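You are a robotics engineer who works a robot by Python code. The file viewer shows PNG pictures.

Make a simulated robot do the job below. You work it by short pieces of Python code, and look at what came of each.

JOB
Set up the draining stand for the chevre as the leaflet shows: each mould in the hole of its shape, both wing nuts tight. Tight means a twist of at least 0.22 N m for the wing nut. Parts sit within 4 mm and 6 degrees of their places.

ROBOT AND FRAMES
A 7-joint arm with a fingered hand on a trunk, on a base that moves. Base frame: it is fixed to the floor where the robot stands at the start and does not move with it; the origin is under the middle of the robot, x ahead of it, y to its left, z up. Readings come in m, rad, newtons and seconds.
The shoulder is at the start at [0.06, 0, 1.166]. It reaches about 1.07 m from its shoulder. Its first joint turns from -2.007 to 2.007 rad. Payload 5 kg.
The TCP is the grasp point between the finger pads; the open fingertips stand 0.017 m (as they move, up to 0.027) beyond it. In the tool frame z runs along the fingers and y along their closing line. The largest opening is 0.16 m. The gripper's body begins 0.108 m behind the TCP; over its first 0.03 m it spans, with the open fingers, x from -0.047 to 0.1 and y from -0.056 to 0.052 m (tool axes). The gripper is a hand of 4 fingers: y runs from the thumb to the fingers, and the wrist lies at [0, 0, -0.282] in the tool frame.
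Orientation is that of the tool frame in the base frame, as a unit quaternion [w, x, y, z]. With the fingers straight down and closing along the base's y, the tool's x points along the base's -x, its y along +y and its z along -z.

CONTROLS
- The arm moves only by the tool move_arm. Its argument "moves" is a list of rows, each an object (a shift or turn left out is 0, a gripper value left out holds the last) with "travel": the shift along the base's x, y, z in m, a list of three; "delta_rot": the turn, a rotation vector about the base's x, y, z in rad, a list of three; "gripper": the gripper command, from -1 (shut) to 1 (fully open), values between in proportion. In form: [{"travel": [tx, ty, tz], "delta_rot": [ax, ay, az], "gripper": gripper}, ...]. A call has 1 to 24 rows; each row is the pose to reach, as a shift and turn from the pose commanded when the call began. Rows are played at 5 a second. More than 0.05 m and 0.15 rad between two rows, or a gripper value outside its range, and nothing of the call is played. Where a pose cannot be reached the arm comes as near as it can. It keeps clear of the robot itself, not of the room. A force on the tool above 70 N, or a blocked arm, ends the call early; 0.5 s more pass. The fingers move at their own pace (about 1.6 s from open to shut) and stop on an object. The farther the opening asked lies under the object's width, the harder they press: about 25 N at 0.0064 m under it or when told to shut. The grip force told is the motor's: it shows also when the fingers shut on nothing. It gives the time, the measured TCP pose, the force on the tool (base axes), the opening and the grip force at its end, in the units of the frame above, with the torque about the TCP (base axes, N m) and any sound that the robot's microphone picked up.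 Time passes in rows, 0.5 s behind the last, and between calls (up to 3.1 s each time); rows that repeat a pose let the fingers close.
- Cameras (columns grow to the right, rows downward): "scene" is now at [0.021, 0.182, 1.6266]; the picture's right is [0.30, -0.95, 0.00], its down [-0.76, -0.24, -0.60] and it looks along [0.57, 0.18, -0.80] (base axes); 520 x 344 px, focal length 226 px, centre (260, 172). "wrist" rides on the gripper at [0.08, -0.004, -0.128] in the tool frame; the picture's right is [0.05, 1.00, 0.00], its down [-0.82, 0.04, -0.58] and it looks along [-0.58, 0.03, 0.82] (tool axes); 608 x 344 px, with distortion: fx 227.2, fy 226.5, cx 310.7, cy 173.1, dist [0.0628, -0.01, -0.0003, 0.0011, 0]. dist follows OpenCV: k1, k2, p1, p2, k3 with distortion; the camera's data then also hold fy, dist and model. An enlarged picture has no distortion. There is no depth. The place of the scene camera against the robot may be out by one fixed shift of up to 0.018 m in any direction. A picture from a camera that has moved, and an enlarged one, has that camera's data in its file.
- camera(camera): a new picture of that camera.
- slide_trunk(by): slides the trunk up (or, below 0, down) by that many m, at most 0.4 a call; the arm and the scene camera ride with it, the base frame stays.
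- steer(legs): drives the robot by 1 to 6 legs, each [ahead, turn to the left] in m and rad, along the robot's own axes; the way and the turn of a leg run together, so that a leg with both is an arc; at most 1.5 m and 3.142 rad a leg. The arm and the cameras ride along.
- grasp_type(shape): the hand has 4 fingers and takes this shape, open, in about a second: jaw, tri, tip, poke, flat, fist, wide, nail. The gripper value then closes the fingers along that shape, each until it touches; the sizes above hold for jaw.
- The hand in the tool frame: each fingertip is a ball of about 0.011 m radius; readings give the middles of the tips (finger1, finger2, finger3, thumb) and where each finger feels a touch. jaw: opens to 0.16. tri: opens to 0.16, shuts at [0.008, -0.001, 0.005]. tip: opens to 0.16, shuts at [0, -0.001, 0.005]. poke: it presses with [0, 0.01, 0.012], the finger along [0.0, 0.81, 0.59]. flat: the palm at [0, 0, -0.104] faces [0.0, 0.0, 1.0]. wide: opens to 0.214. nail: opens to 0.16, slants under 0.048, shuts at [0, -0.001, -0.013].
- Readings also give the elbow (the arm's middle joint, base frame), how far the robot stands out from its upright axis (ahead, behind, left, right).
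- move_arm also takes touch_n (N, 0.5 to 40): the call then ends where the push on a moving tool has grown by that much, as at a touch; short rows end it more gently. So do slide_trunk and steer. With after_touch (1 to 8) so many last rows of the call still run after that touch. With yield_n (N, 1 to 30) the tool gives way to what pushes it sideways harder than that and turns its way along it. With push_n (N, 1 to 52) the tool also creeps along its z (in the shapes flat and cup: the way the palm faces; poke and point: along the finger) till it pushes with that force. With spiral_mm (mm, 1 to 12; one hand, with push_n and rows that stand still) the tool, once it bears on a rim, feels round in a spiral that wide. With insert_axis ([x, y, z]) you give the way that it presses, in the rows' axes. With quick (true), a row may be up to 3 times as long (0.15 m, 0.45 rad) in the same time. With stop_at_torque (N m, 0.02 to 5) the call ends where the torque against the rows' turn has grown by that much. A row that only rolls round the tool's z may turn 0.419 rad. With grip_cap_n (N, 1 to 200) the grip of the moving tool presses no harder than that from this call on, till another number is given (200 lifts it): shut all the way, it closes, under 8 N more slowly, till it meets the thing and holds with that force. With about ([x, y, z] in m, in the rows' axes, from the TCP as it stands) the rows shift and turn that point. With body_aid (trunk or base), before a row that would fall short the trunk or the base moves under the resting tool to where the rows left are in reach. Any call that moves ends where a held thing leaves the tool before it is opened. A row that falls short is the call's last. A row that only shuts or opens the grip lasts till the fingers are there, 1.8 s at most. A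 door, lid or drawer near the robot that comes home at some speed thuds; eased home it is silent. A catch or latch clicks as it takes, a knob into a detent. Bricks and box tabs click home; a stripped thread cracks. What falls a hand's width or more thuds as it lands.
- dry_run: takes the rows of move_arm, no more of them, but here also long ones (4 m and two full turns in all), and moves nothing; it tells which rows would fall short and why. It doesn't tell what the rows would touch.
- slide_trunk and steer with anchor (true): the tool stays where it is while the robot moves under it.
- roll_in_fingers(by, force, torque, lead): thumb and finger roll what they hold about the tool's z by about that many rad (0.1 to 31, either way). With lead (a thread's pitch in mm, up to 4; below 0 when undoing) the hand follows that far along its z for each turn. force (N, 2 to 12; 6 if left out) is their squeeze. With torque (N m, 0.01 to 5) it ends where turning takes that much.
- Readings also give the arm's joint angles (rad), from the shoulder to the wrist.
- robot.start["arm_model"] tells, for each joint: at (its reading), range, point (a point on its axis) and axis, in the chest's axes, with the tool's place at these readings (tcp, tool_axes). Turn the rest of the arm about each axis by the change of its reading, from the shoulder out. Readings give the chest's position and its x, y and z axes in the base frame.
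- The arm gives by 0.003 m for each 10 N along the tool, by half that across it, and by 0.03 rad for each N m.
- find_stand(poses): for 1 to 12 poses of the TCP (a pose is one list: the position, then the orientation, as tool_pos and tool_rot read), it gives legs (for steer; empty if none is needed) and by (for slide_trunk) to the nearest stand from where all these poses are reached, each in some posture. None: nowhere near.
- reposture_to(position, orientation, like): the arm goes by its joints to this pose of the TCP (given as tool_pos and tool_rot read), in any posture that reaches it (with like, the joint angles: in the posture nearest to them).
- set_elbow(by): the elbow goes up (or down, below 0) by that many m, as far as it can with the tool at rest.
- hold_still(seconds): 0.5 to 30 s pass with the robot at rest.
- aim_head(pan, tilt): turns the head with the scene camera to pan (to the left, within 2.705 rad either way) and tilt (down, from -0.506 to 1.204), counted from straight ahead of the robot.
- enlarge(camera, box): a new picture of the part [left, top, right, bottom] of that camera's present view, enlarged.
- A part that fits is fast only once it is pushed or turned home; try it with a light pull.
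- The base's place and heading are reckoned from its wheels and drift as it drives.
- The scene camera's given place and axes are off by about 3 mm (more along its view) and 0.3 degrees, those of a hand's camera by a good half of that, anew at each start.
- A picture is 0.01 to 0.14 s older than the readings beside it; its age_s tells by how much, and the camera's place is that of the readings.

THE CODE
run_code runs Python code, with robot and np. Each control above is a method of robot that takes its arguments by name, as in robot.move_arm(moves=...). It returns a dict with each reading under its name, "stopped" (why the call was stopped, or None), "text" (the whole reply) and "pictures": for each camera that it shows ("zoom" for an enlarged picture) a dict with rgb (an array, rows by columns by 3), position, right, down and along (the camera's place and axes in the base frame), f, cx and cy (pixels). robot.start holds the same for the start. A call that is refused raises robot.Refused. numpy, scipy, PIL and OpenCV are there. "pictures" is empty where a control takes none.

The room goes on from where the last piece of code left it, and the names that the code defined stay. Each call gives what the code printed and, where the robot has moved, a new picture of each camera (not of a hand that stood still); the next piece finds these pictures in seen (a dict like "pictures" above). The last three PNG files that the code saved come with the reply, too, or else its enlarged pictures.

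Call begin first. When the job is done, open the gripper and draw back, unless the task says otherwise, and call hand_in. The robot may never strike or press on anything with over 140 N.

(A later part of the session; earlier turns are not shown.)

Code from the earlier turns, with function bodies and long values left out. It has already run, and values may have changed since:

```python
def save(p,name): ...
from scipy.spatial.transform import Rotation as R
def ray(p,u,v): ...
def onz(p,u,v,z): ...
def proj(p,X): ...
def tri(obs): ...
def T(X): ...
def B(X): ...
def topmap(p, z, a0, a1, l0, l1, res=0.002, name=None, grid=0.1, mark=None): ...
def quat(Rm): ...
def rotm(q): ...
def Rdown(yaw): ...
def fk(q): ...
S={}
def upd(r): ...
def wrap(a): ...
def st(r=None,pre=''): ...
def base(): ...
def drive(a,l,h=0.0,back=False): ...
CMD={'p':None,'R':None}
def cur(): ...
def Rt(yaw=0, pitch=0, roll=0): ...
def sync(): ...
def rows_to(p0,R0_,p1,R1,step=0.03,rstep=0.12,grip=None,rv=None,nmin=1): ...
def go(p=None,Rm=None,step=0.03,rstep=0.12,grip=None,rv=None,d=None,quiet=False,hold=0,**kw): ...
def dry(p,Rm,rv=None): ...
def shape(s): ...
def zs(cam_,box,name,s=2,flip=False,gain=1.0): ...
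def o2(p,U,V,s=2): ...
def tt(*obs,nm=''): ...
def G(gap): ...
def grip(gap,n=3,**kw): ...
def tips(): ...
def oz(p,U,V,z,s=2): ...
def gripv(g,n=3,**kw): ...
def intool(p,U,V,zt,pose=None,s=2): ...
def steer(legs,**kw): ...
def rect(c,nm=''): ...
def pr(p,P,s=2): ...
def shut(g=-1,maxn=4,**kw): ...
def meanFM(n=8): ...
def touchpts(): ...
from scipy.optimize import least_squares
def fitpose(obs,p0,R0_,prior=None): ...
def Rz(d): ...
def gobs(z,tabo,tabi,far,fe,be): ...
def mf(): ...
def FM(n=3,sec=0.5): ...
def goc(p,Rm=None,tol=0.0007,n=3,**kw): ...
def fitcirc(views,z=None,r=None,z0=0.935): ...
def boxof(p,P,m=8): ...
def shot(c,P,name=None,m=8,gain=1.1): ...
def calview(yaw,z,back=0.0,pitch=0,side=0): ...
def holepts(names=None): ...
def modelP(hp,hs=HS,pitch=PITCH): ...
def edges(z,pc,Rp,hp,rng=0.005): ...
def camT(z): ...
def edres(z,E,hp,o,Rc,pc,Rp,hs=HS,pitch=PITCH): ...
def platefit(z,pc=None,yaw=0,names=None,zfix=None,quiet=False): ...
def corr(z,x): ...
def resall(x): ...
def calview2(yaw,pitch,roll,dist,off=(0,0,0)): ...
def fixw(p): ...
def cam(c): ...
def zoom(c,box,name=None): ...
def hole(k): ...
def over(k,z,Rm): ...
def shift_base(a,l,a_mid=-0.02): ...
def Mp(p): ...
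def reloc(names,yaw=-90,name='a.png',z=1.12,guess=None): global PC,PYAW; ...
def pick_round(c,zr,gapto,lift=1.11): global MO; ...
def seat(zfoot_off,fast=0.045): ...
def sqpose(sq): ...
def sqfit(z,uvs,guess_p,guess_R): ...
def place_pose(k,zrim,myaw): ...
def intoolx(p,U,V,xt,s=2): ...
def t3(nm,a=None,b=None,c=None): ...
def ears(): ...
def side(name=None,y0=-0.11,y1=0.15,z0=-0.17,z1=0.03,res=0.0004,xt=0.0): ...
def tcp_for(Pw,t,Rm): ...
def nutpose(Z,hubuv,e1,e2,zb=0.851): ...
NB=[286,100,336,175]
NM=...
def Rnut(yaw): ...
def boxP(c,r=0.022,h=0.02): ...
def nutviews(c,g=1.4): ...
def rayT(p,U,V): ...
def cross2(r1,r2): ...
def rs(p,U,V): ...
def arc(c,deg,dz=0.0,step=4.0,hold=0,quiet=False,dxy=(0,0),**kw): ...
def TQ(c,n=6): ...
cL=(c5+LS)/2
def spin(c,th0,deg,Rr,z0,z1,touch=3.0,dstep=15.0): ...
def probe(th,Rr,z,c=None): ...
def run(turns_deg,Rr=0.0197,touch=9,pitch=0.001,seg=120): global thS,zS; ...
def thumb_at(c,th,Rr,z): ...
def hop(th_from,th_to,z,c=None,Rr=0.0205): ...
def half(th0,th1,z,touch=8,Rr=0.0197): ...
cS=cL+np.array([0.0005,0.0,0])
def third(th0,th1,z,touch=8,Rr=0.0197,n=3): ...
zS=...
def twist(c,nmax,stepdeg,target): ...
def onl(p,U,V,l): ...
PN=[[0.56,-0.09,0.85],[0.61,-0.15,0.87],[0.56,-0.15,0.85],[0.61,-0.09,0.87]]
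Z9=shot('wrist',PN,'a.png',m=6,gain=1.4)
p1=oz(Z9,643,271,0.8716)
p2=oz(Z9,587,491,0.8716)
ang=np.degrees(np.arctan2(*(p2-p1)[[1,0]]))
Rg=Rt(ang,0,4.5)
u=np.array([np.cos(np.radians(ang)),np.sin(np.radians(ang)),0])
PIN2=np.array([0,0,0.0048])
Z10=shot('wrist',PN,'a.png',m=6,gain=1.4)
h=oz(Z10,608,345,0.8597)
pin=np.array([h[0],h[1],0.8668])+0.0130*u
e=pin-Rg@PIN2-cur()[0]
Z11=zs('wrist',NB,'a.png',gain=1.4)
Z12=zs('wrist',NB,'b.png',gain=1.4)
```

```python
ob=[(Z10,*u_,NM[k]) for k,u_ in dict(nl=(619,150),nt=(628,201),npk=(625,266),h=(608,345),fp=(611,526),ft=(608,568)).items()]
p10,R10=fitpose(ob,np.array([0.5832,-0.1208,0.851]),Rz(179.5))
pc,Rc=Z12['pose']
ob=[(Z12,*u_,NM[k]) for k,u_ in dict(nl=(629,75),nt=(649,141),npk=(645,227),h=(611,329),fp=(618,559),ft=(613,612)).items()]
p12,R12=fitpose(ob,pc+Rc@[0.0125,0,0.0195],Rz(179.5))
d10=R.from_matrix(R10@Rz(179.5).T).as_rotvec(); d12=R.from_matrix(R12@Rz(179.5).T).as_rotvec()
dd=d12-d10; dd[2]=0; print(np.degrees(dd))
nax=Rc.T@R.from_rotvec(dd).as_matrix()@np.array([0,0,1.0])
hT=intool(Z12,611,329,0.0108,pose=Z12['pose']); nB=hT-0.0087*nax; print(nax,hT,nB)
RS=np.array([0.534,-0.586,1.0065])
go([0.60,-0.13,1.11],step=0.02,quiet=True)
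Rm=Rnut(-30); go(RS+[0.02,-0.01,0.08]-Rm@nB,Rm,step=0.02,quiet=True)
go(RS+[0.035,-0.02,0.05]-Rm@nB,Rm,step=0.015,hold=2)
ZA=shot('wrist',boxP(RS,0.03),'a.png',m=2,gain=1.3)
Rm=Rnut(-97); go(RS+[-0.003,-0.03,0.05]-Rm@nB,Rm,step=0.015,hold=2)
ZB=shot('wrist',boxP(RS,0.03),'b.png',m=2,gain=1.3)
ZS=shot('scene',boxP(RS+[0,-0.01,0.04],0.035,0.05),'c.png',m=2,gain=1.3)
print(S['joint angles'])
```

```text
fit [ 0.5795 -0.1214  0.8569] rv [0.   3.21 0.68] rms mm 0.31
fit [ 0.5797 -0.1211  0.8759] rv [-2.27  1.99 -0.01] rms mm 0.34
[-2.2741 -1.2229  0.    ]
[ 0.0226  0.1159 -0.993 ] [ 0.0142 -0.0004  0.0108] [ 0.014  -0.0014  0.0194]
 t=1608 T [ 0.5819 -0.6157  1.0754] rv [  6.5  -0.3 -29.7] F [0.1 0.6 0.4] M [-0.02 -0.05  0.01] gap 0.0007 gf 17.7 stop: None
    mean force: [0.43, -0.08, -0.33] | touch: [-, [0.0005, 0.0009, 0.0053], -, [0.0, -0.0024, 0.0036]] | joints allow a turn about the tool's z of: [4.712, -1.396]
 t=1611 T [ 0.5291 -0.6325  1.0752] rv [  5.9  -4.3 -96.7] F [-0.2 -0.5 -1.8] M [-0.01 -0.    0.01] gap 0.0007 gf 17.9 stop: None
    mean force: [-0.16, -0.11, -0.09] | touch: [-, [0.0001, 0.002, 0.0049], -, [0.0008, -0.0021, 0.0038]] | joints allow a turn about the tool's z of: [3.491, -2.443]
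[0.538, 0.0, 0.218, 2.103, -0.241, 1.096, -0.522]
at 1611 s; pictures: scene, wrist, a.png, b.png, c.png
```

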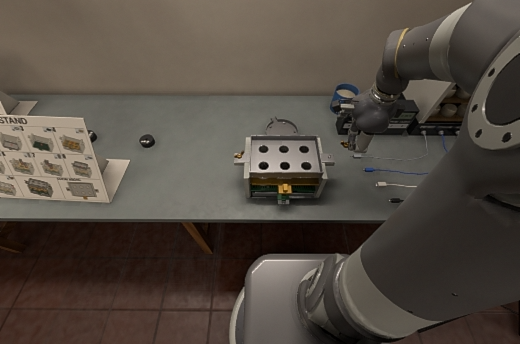

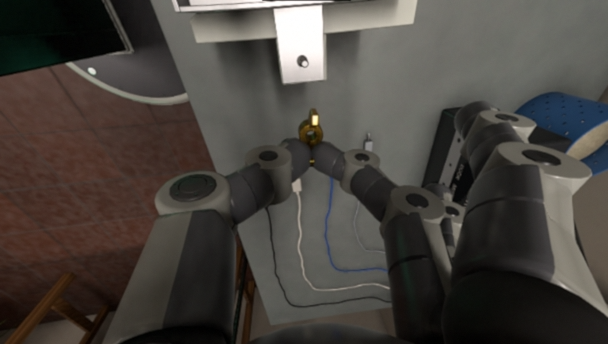

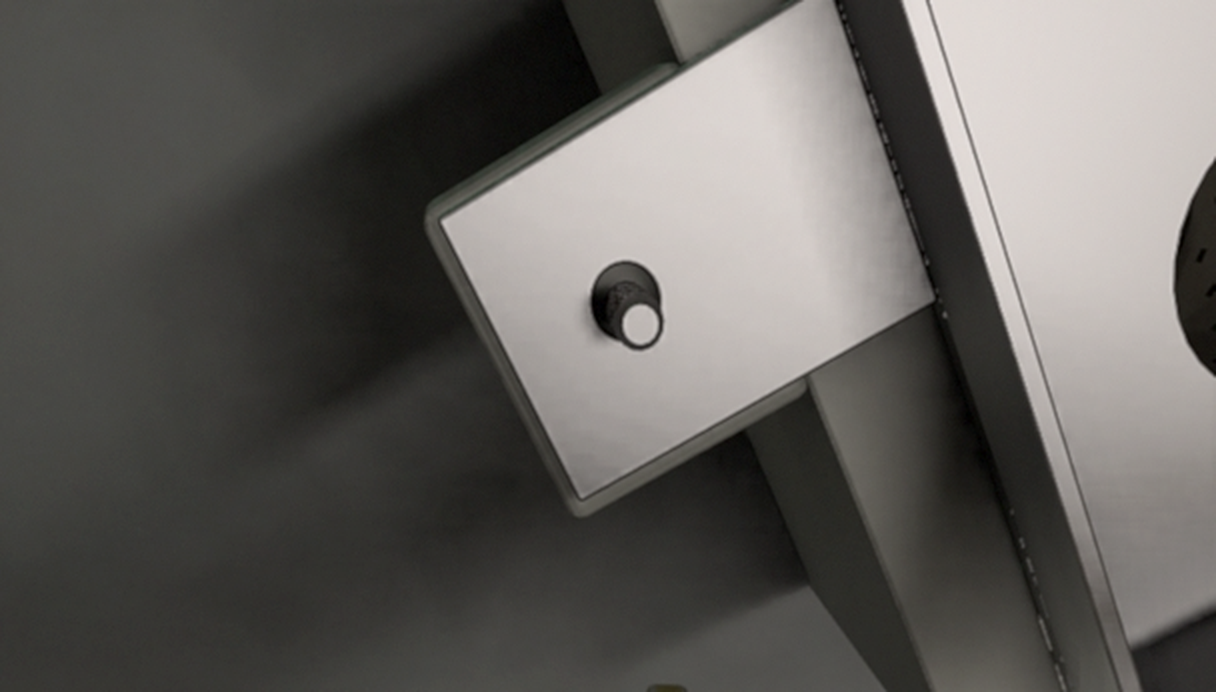

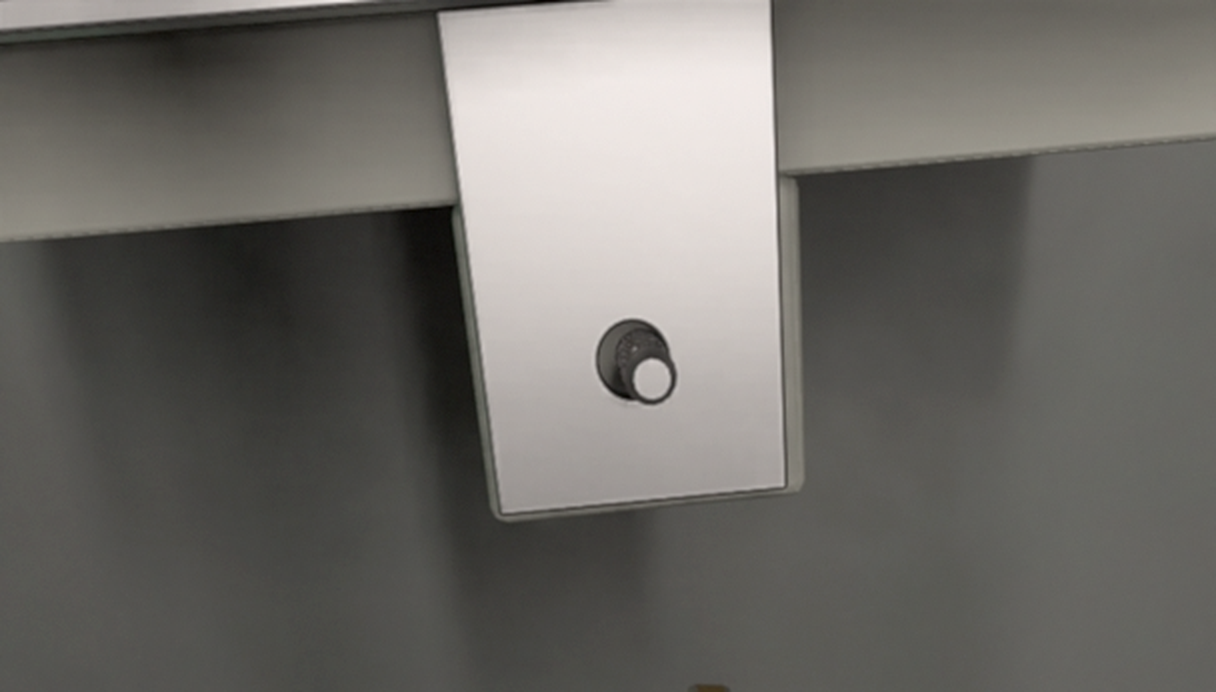

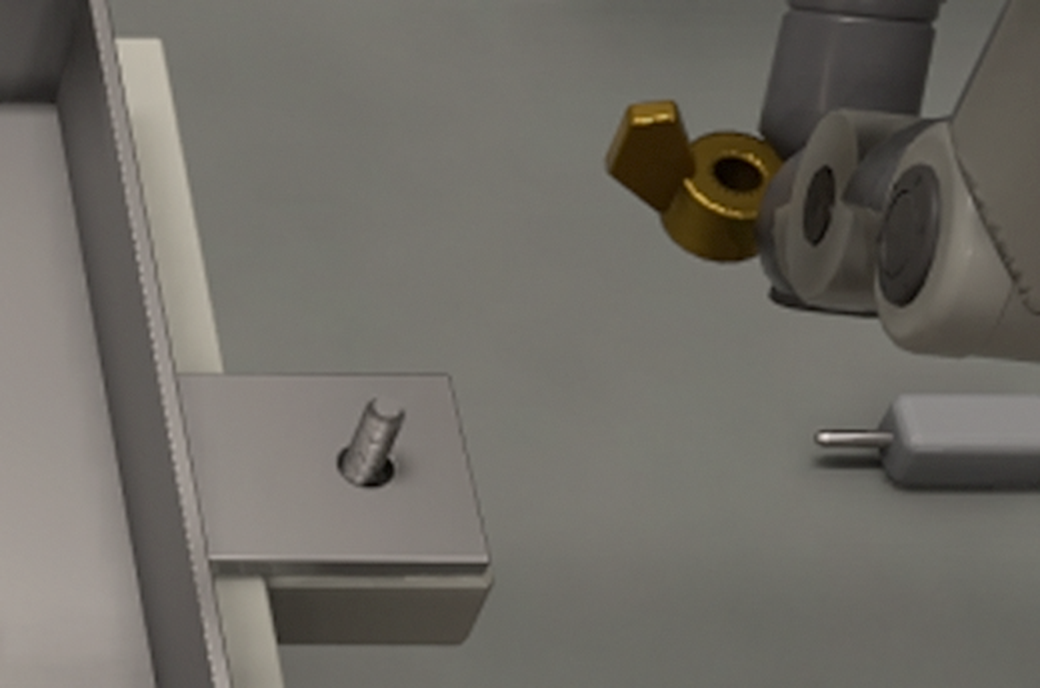

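```python
pc,Rc=cur(); Hn=pc+Rc@hT
o,d=rayT(ZS,737,174); off=(Hn-o)-d*((Hn-o)@d); print('scene shift',off)
print(cross2(rayT(ZB,652,379),rs(ZS,387,407)),cross2(rayT(ZA,641,325),rs(ZS,387,407)))
print(oz(ZA,641,325,1.0062),oz(ZB,652,379,1.0062),'corner',oz(ZB,500,514,0.993),oz(ZB,786,488,0.993))
RS=oz(ZB,652,379,1.0062)
Rm=Rnut(-97)
go(RS+[0,0,0.02]-Rm@nB,Rm,step=0.005,quiet=True)
goc(RS+[0,0,0.0045]-Rm@nB,Rm,step=0.002,touch_n=1.5,tol=0.0008,n=2)
pc,Rc=cur(); print('nut base',pc+Rc@nB,'axis',Rc@nax)
A1,B1=nutviews(RS)
```

```text
scene shift [-0.0026 -0.0012 -0.0017]
(array([ 0.536 , -0.586 ,  1.0056]), [np.float64(1.2064881288486209), np.float64(1.206488128848579)]) (array([ 0.5362, -0.5853,  1.0052]), [np.float64(0.4986423748959312), np.float64(0.49864237489583485)])
[ 0.5358 -0.5858  1.0062] [ 0.5355 -0.5871  1.0062] corner [ 0.5166 -0.6026  0.993 ] [ 0.5521 -0.6029  0.993 ]
 t=1616 T [ 0.5335 -0.6012  1.0297] rv [  5.9  -4.3 -96.7] F [-0.4 -0.2  0.1] M [-0.03 -0.   -0.02] gap 0.0002 gf 18.3 stop: None
    touch: [-, [0.0003, 0.0001, 0.0051], -, [-0.0002, -0.0016, 0.0057]] | joints allow a turn about the tool's z of: [3.316, -2.618]
nut base [ 0.5359 -0.5869  1.0106] axis [ 0.0059 -0.003   1.    ]
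at 1616 s; pictures: scene, wrist, a.png, b.png
```

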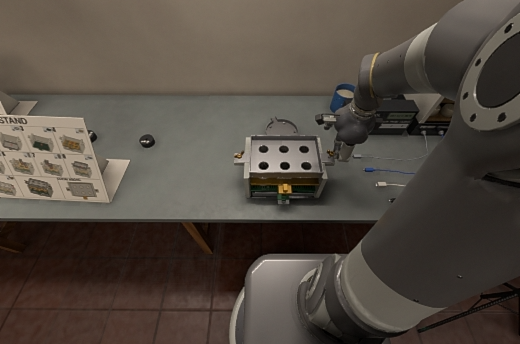

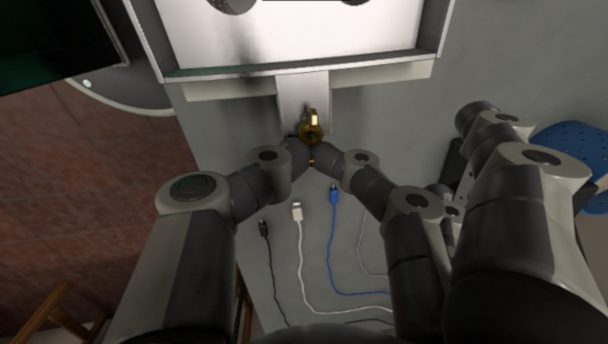

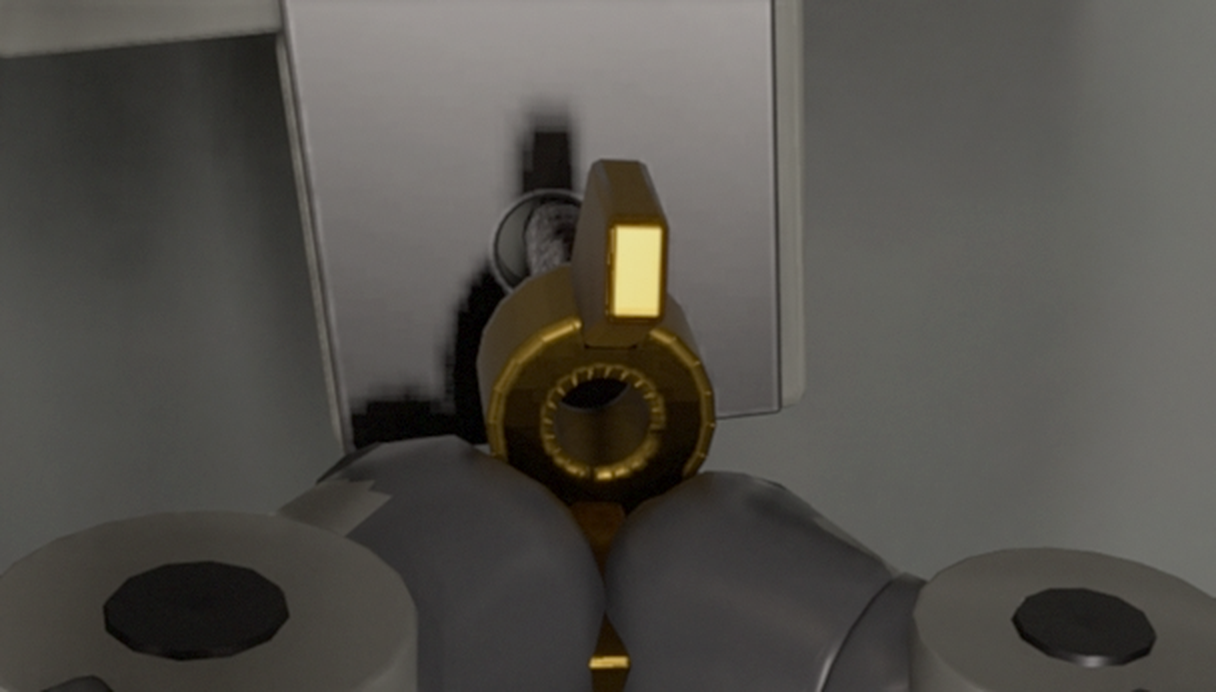

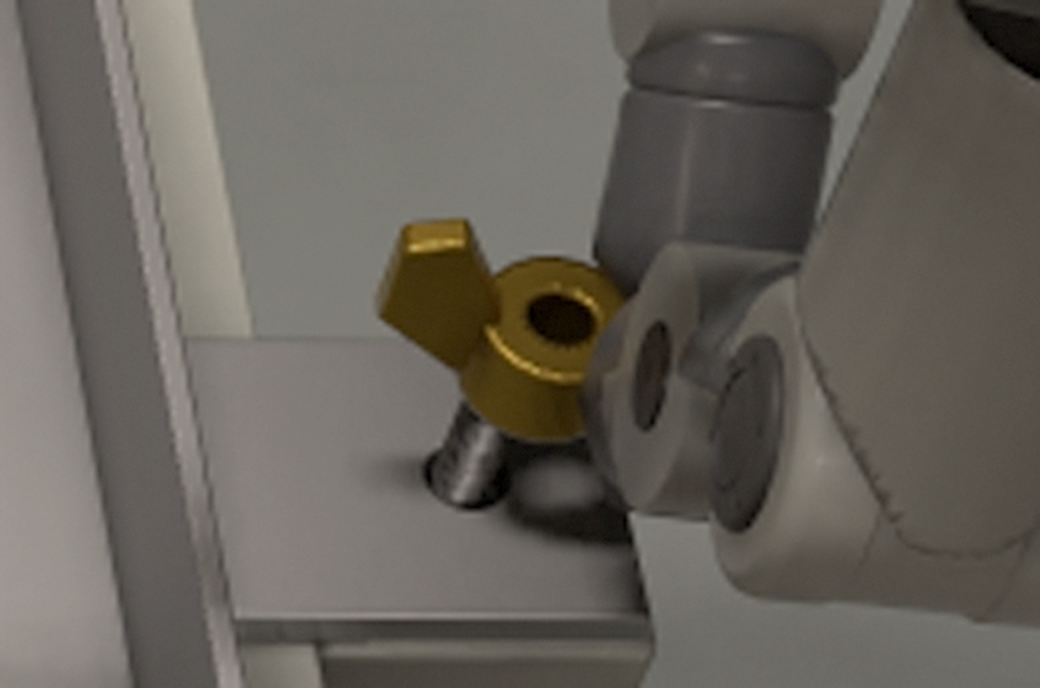

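```python
pc,Rc=cur(); Hn=pc+Rc@hT; print('nut hole top',Hn,oz(A1,603,424,Hn[2]))
print('ear back corner',oz(A1,780,410,0.993),'ear hole',oz(A1,545,248,0.993),'ZB ear hole',oz(ZB,633,359,0.993))
# solve scene shift from two common points, then depths
def res(x):
    out=[]
    for (uw,us,z) in (((603,424),(561,319),x[3]),((545,248),(467,478),0.993)):
        P=oz(A1,*uw,z); o,d=rayT(B1,*us); out+=list(np.cross(P-o-x[:3],d))
    out.append(x[:3]@rayT(B1,500,400)[1]); return out
s=least_squares(res,[0,0,0,1.019]); print(s.x,np.round(1000*np.array(s.fun),2)); print('nut hole',oz(A1,603,424,s.x[3]))
```

```text
nut hole top [ 0.536  -0.5869  1.0193] [ 0.5341 -0.5898  1.0193]
ear back corner [ 0.5508 -0.6027  0.993 ] ear hole [ 0.5328 -0.5868  0.993 ] ZB ear hole [ 0.5345 -0.5868  0.993 ]
[-0.0042 -0.0037 -0.0018  1.0175] [ 0.13  0.05  0.08 -0.13 -0.05 -0.08 -0.  ]
nut hole [ 0.5342 -0.5906  1.0175]
at 1616 s; pictures: none, as the robot has not moved
```

```python
upd(robot.hold_still(seconds=0.5)); pc,Rc=cur(); print(pc)
Zt=zs('wrist',NB,'c.png',gain=1.4)
hT=intool(Zt,611,329,0.0112); nB=hT-0.0087*nax; print(hT,pc+Rc@nB)
RS=np.array([0.5340,-0.5870,1.0062])
go(d=[0,0.003,0],step=0.001,touch_n=1.5,hold=3)
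upd(robot.hold_still(seconds=0.5)); pc,Rc=cur(); print('nut base',pc+Rc@nB)
A2,B2=nutviews(RS)
```

```text
[ 0.5333 -0.6011  1.0299]
[ 0.0109 -0.0016  0.0112] [ 0.5341 -0.59    1.0101]
 t=1618 T [ 0.5328 -0.5985  1.0287] rv [  5.8  -4.3 -96.7] F [-0.  -0.5 -0.1] M [-0.01 -0.02  0.  ] gap 0.0002 gf 18.1 stop: None
    mean force: [0.02, -0.16, -0.23] | touch: [-, [-0.0001, 0.0005, 0.0047], -, [0.0004, -0.0035, 0.0059]] | joints allow a turn about the tool's z of: [3.316, -2.618]
nut base [ 0.5337 -0.5874  1.0089]
at 1618 s; pictures: scene, wrist, c.png, a.png, b.png
```

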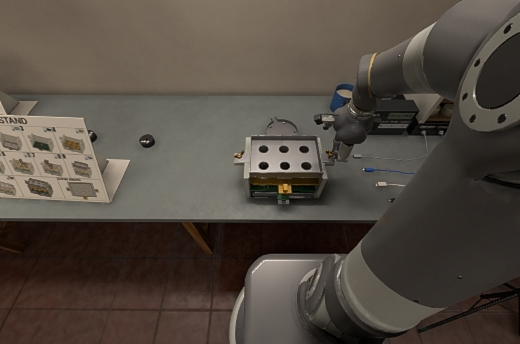

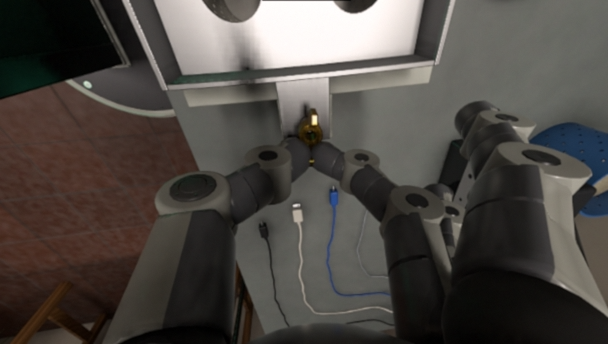

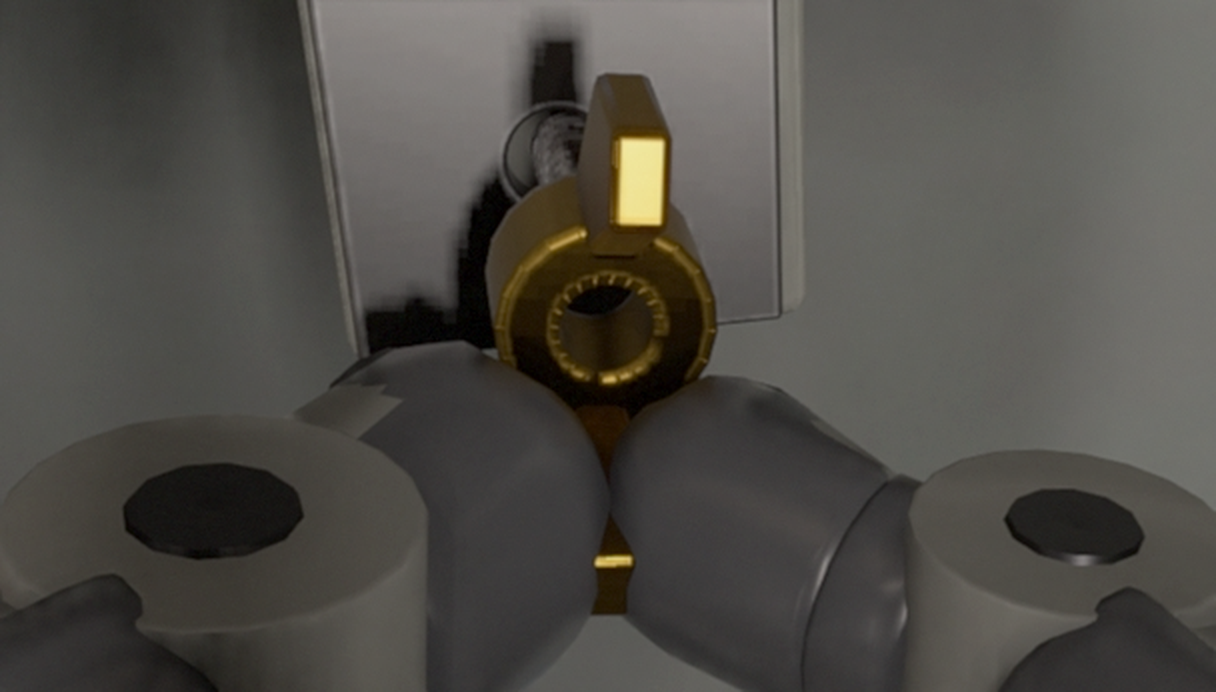

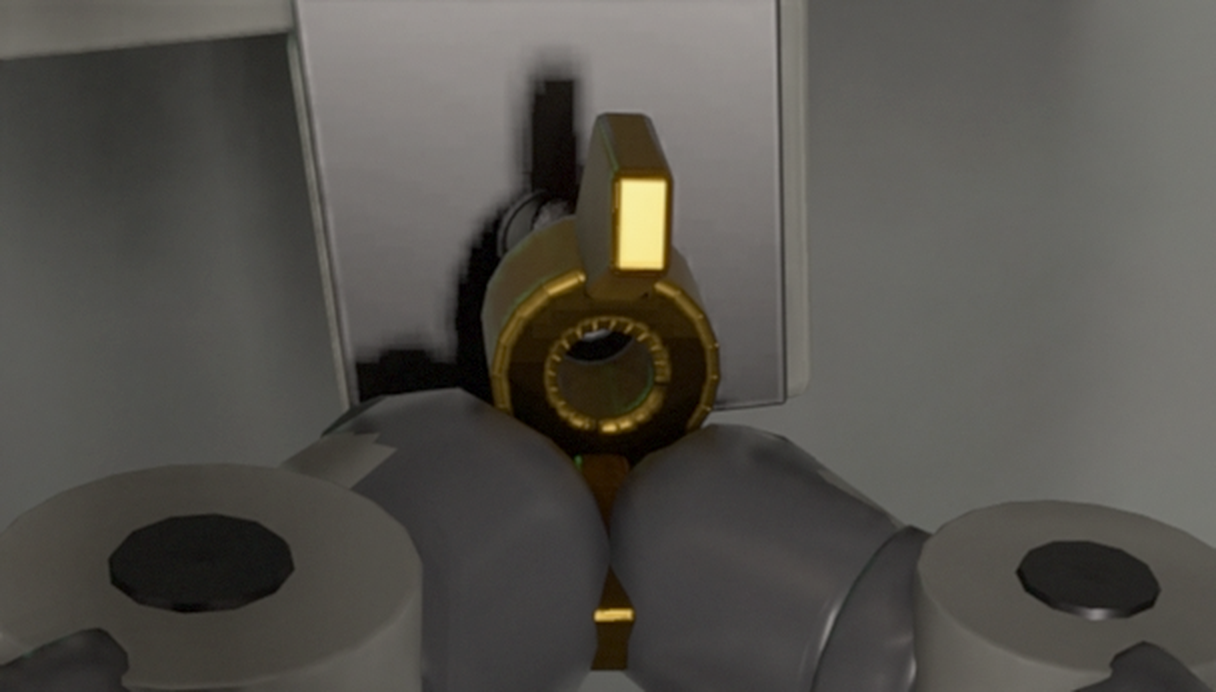

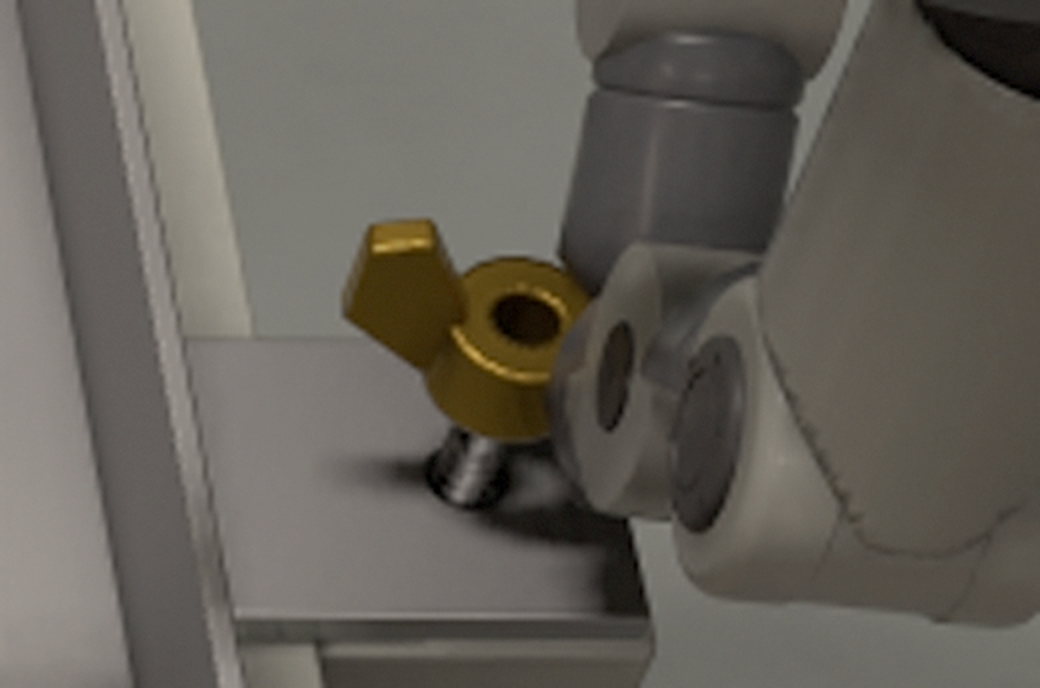

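```python
pc,Rc=cur(); print(oz(A2,607,376,(pc+Rc@hT)[2]),oz(A2,786,402,0.993))
r=go(d=[0.0002,0.0002,-0.0115],step=0.0005,touch_n=1.5)
print(FM()); pc,Rc=cur(); print('nut base',pc+Rc@nB)
A3,B3=nutviews(RS)
```

```text
[ 0.5336 -0.5864  1.0176] [ 0.5502 -0.6022  0.993 ]
 t=1623 T [ 0.5339 -0.5988  1.0195] rv [  5.9  -4.3 -96.7] F [ 0.3  0.7 -1.1] M [0.03 0.   0.02] gap 0.0002 gf 18.3 stop: stopped in row 24: the force on the tool changed by as much as was asked; the commanded pose now lies on the row's line, as far along as the tool got
    touch: [-, [-0.0003, 0.0008, 0.0045], -, [-0.0002, -0.0034, 0.0057]] | joints allow a turn about the tool's z of: [3.316, -2.618] | stopped in row 24: the force on the tool changed by as much as was asked; the commanded pose now lies on the row's line, as far along as the tool got
(array([ 0.2072,  0.4564, -0.94  ]), array([-0.0094, -0.0011, -0.0067]))
nut base [ 0.5347 -0.5876  0.9998]
at 1625 s; pictures: scene, wrist, a.png, b.png
```

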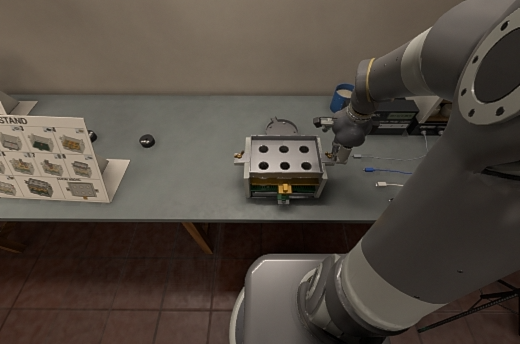

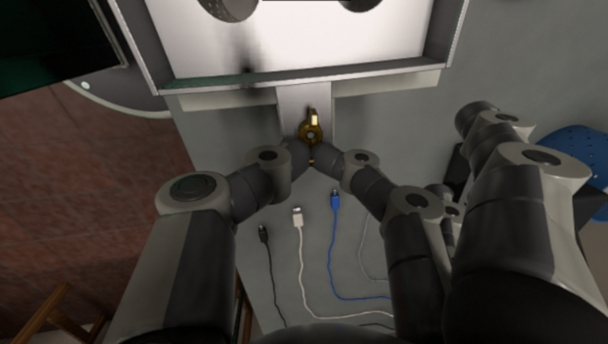

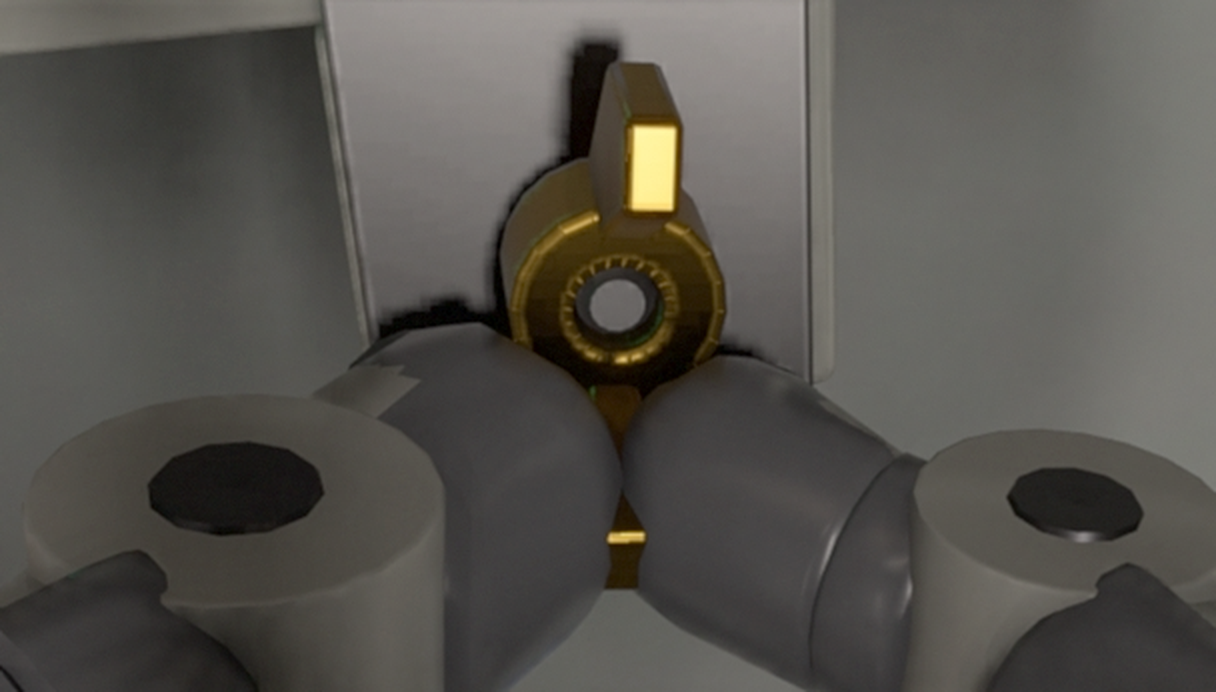

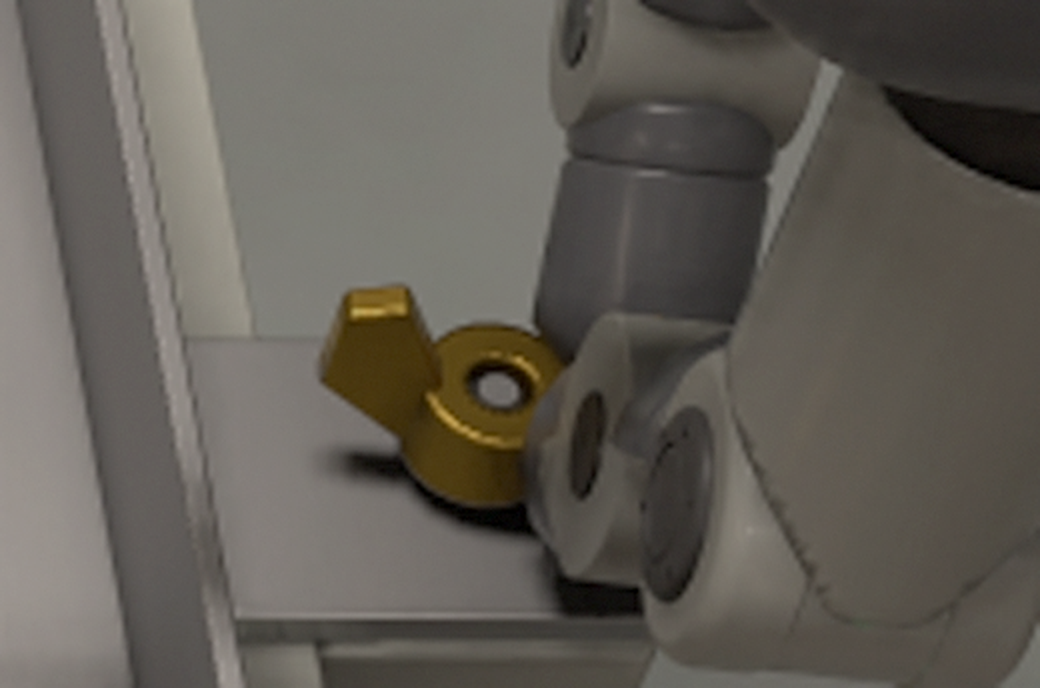

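```python
import inspect
upd(robot.hold_still(seconds=0.5))
print(S['text'])
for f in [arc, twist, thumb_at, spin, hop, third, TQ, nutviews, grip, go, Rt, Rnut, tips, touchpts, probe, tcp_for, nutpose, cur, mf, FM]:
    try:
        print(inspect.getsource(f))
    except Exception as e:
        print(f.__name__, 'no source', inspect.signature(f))
print(nB,hT,RS,cS,cL,zS)
```

```text
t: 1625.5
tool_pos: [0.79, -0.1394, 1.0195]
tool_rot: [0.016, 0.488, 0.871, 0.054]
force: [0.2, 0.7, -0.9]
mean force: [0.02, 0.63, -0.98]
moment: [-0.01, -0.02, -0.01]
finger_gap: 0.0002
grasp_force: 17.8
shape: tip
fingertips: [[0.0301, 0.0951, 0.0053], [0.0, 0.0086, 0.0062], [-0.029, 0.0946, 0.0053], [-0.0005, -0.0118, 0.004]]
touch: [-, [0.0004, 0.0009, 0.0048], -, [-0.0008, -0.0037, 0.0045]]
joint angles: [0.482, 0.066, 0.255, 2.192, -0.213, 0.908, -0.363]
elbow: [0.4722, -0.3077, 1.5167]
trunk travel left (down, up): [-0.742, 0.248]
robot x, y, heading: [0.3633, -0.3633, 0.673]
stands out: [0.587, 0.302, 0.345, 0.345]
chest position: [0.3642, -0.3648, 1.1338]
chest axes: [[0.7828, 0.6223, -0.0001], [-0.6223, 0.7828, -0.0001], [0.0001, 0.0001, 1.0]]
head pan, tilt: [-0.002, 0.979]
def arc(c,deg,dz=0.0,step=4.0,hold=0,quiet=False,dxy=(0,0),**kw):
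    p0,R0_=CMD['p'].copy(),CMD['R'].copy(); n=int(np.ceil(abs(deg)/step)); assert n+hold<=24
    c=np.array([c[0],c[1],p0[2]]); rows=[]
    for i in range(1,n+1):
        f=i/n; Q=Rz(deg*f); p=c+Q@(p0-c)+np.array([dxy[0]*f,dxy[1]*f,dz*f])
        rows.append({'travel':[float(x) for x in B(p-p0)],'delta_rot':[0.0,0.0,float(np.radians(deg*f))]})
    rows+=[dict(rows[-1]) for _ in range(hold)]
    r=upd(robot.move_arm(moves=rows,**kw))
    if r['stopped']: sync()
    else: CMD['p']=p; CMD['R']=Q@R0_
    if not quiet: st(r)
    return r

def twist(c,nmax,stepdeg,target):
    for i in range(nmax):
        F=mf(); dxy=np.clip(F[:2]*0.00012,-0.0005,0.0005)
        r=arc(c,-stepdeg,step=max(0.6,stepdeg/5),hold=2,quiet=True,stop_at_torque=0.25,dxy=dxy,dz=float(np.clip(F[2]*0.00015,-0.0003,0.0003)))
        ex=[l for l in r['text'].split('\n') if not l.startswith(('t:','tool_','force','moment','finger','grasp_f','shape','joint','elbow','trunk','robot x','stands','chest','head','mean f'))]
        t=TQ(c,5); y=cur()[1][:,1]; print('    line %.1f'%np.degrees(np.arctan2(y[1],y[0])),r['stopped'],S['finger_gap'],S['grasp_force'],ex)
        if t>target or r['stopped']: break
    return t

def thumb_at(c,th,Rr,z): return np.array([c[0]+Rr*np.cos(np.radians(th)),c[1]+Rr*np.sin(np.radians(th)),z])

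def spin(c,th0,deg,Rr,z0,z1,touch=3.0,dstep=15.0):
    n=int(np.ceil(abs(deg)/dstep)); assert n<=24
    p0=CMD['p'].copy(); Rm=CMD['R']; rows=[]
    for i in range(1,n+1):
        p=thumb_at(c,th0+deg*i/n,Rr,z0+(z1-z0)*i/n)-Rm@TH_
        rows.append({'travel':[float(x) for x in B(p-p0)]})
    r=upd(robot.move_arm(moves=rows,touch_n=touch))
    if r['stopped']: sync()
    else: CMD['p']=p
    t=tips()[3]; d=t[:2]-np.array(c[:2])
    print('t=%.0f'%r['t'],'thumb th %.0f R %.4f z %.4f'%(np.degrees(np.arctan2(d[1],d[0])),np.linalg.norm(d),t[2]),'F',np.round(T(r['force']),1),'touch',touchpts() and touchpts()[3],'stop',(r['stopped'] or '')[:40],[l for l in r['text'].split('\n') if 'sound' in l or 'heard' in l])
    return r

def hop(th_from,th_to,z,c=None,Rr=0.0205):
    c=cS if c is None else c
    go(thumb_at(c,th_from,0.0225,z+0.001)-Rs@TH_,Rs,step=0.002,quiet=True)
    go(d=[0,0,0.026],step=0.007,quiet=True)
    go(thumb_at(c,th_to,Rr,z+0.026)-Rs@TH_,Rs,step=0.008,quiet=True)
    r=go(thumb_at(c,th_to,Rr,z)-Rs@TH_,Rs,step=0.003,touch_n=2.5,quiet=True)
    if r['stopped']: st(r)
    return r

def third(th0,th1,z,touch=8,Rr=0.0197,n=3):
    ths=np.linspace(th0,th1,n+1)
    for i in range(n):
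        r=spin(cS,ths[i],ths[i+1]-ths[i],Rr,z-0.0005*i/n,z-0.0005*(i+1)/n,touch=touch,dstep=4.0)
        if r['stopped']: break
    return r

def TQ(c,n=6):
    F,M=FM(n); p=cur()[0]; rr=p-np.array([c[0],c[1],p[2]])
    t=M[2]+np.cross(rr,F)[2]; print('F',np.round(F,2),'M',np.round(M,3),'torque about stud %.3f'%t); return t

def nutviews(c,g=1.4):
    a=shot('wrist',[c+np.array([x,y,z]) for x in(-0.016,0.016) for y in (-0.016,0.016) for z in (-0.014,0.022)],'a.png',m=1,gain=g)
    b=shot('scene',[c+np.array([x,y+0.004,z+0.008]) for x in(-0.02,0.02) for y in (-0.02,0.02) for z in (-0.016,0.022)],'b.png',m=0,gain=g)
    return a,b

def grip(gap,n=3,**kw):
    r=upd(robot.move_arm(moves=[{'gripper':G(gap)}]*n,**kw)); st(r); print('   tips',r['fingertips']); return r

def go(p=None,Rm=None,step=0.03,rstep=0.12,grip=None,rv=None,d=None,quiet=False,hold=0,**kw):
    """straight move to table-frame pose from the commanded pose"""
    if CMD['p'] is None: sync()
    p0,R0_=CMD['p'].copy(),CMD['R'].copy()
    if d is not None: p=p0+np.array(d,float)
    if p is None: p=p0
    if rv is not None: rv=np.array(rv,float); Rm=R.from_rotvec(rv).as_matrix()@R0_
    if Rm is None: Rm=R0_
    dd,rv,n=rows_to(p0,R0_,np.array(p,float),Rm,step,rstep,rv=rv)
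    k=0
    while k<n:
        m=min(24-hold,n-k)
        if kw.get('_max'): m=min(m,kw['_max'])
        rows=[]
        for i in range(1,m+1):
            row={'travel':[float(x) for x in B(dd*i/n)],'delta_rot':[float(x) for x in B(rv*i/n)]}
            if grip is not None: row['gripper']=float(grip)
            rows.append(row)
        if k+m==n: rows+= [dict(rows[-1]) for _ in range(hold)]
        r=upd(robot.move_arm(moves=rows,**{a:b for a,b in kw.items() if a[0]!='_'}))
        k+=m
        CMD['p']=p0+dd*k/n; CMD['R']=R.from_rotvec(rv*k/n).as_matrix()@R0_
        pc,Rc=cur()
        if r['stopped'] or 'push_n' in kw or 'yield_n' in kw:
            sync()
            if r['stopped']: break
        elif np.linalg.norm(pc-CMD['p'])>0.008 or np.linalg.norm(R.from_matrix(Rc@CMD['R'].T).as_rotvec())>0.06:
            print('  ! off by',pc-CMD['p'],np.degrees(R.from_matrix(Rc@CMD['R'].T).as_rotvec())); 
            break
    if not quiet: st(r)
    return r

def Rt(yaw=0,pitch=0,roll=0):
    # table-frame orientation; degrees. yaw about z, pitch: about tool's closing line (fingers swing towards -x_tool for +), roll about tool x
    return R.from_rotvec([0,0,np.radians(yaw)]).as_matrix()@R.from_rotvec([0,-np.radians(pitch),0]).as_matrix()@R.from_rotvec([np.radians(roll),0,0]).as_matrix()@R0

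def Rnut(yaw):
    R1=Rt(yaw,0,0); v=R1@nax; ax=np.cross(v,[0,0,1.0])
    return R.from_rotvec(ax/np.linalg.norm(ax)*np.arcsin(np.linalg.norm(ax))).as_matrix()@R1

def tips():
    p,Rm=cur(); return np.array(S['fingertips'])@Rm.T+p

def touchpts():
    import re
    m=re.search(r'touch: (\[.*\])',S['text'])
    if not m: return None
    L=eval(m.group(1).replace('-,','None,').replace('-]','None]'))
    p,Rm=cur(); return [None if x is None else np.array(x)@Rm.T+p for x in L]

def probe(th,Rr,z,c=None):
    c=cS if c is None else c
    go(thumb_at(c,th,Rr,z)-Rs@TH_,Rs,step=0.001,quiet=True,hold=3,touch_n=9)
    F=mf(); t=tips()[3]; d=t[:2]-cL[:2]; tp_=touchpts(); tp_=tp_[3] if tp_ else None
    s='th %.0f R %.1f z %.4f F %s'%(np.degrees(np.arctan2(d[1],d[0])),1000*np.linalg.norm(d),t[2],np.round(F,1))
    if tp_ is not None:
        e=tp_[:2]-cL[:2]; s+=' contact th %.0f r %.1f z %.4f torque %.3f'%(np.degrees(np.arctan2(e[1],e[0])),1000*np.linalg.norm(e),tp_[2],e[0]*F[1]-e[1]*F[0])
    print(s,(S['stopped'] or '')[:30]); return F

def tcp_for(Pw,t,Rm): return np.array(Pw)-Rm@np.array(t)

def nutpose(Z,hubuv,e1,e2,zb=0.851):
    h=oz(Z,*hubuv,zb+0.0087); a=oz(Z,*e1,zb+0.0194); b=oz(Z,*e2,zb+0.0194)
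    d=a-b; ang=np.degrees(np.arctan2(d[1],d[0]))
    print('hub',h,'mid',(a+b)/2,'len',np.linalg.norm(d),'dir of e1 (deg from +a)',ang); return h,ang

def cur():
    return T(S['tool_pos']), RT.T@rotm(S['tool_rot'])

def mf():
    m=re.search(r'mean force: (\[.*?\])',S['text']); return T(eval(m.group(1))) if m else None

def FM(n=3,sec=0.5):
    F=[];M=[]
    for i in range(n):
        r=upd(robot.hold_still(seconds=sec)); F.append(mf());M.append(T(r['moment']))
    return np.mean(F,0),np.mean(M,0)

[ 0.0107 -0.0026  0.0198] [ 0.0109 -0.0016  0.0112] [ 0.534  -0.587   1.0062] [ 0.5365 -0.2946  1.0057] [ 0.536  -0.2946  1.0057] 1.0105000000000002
at 1625 s; pictures: scene, wrist
```

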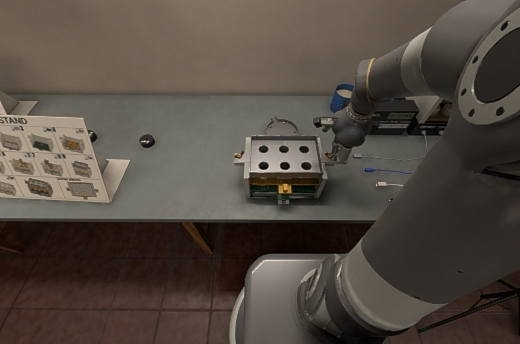

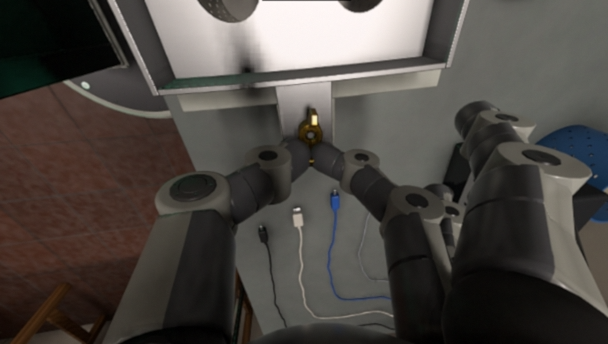

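```python
pc,Rc=cur(); cN=pc+Rc@nB; print(cN, CMD['p'], pc)
r=arc(cN,-35,dz=-0.0006,step=3,hold=1,stop_at_torque=0.15,touch_n=6)
print(r['stopped']); TQ(cN,3)
pc,Rc=cur(); print(pc+Rc@nB); print(np.round(tips(),4))
nutviews(RS)
```

```text
[ 0.5347 -0.5876  0.9998] [ 0.5339 -0.5988  1.0195] [ 0.5339 -0.5988  1.0195]
 t=1628 T [ 0.5272 -0.5974  1.0189] rv [   4.6   -6.6 -131.7] F [-0.2  1.2 -0.2] M [0.06 0.03 0.05] gap 0.0001 gf 18.3 stop: None
    touch: [-, [-0.0005, 0.0002, 0.0042], -, [0.0009, -0.0026, 0.0048]] | joints allow a turn about the tool's z of: [2.618, -3.316]
None
F [-0.7   0.84  0.06] M [0.01  0.018 0.04 ] torque about stud 0.027
[ 0.5343 -0.5888  0.9992]
[[ 0.6181 -0.6384  1.0248]
 [ 0.5342 -0.6034  1.0138]
 [ 0.5784 -0.6821  1.0235]
 [ 0.5185 -0.5901  1.0137]]
at 1630 s; pictures: scene, wrist, a.png, b.png
```

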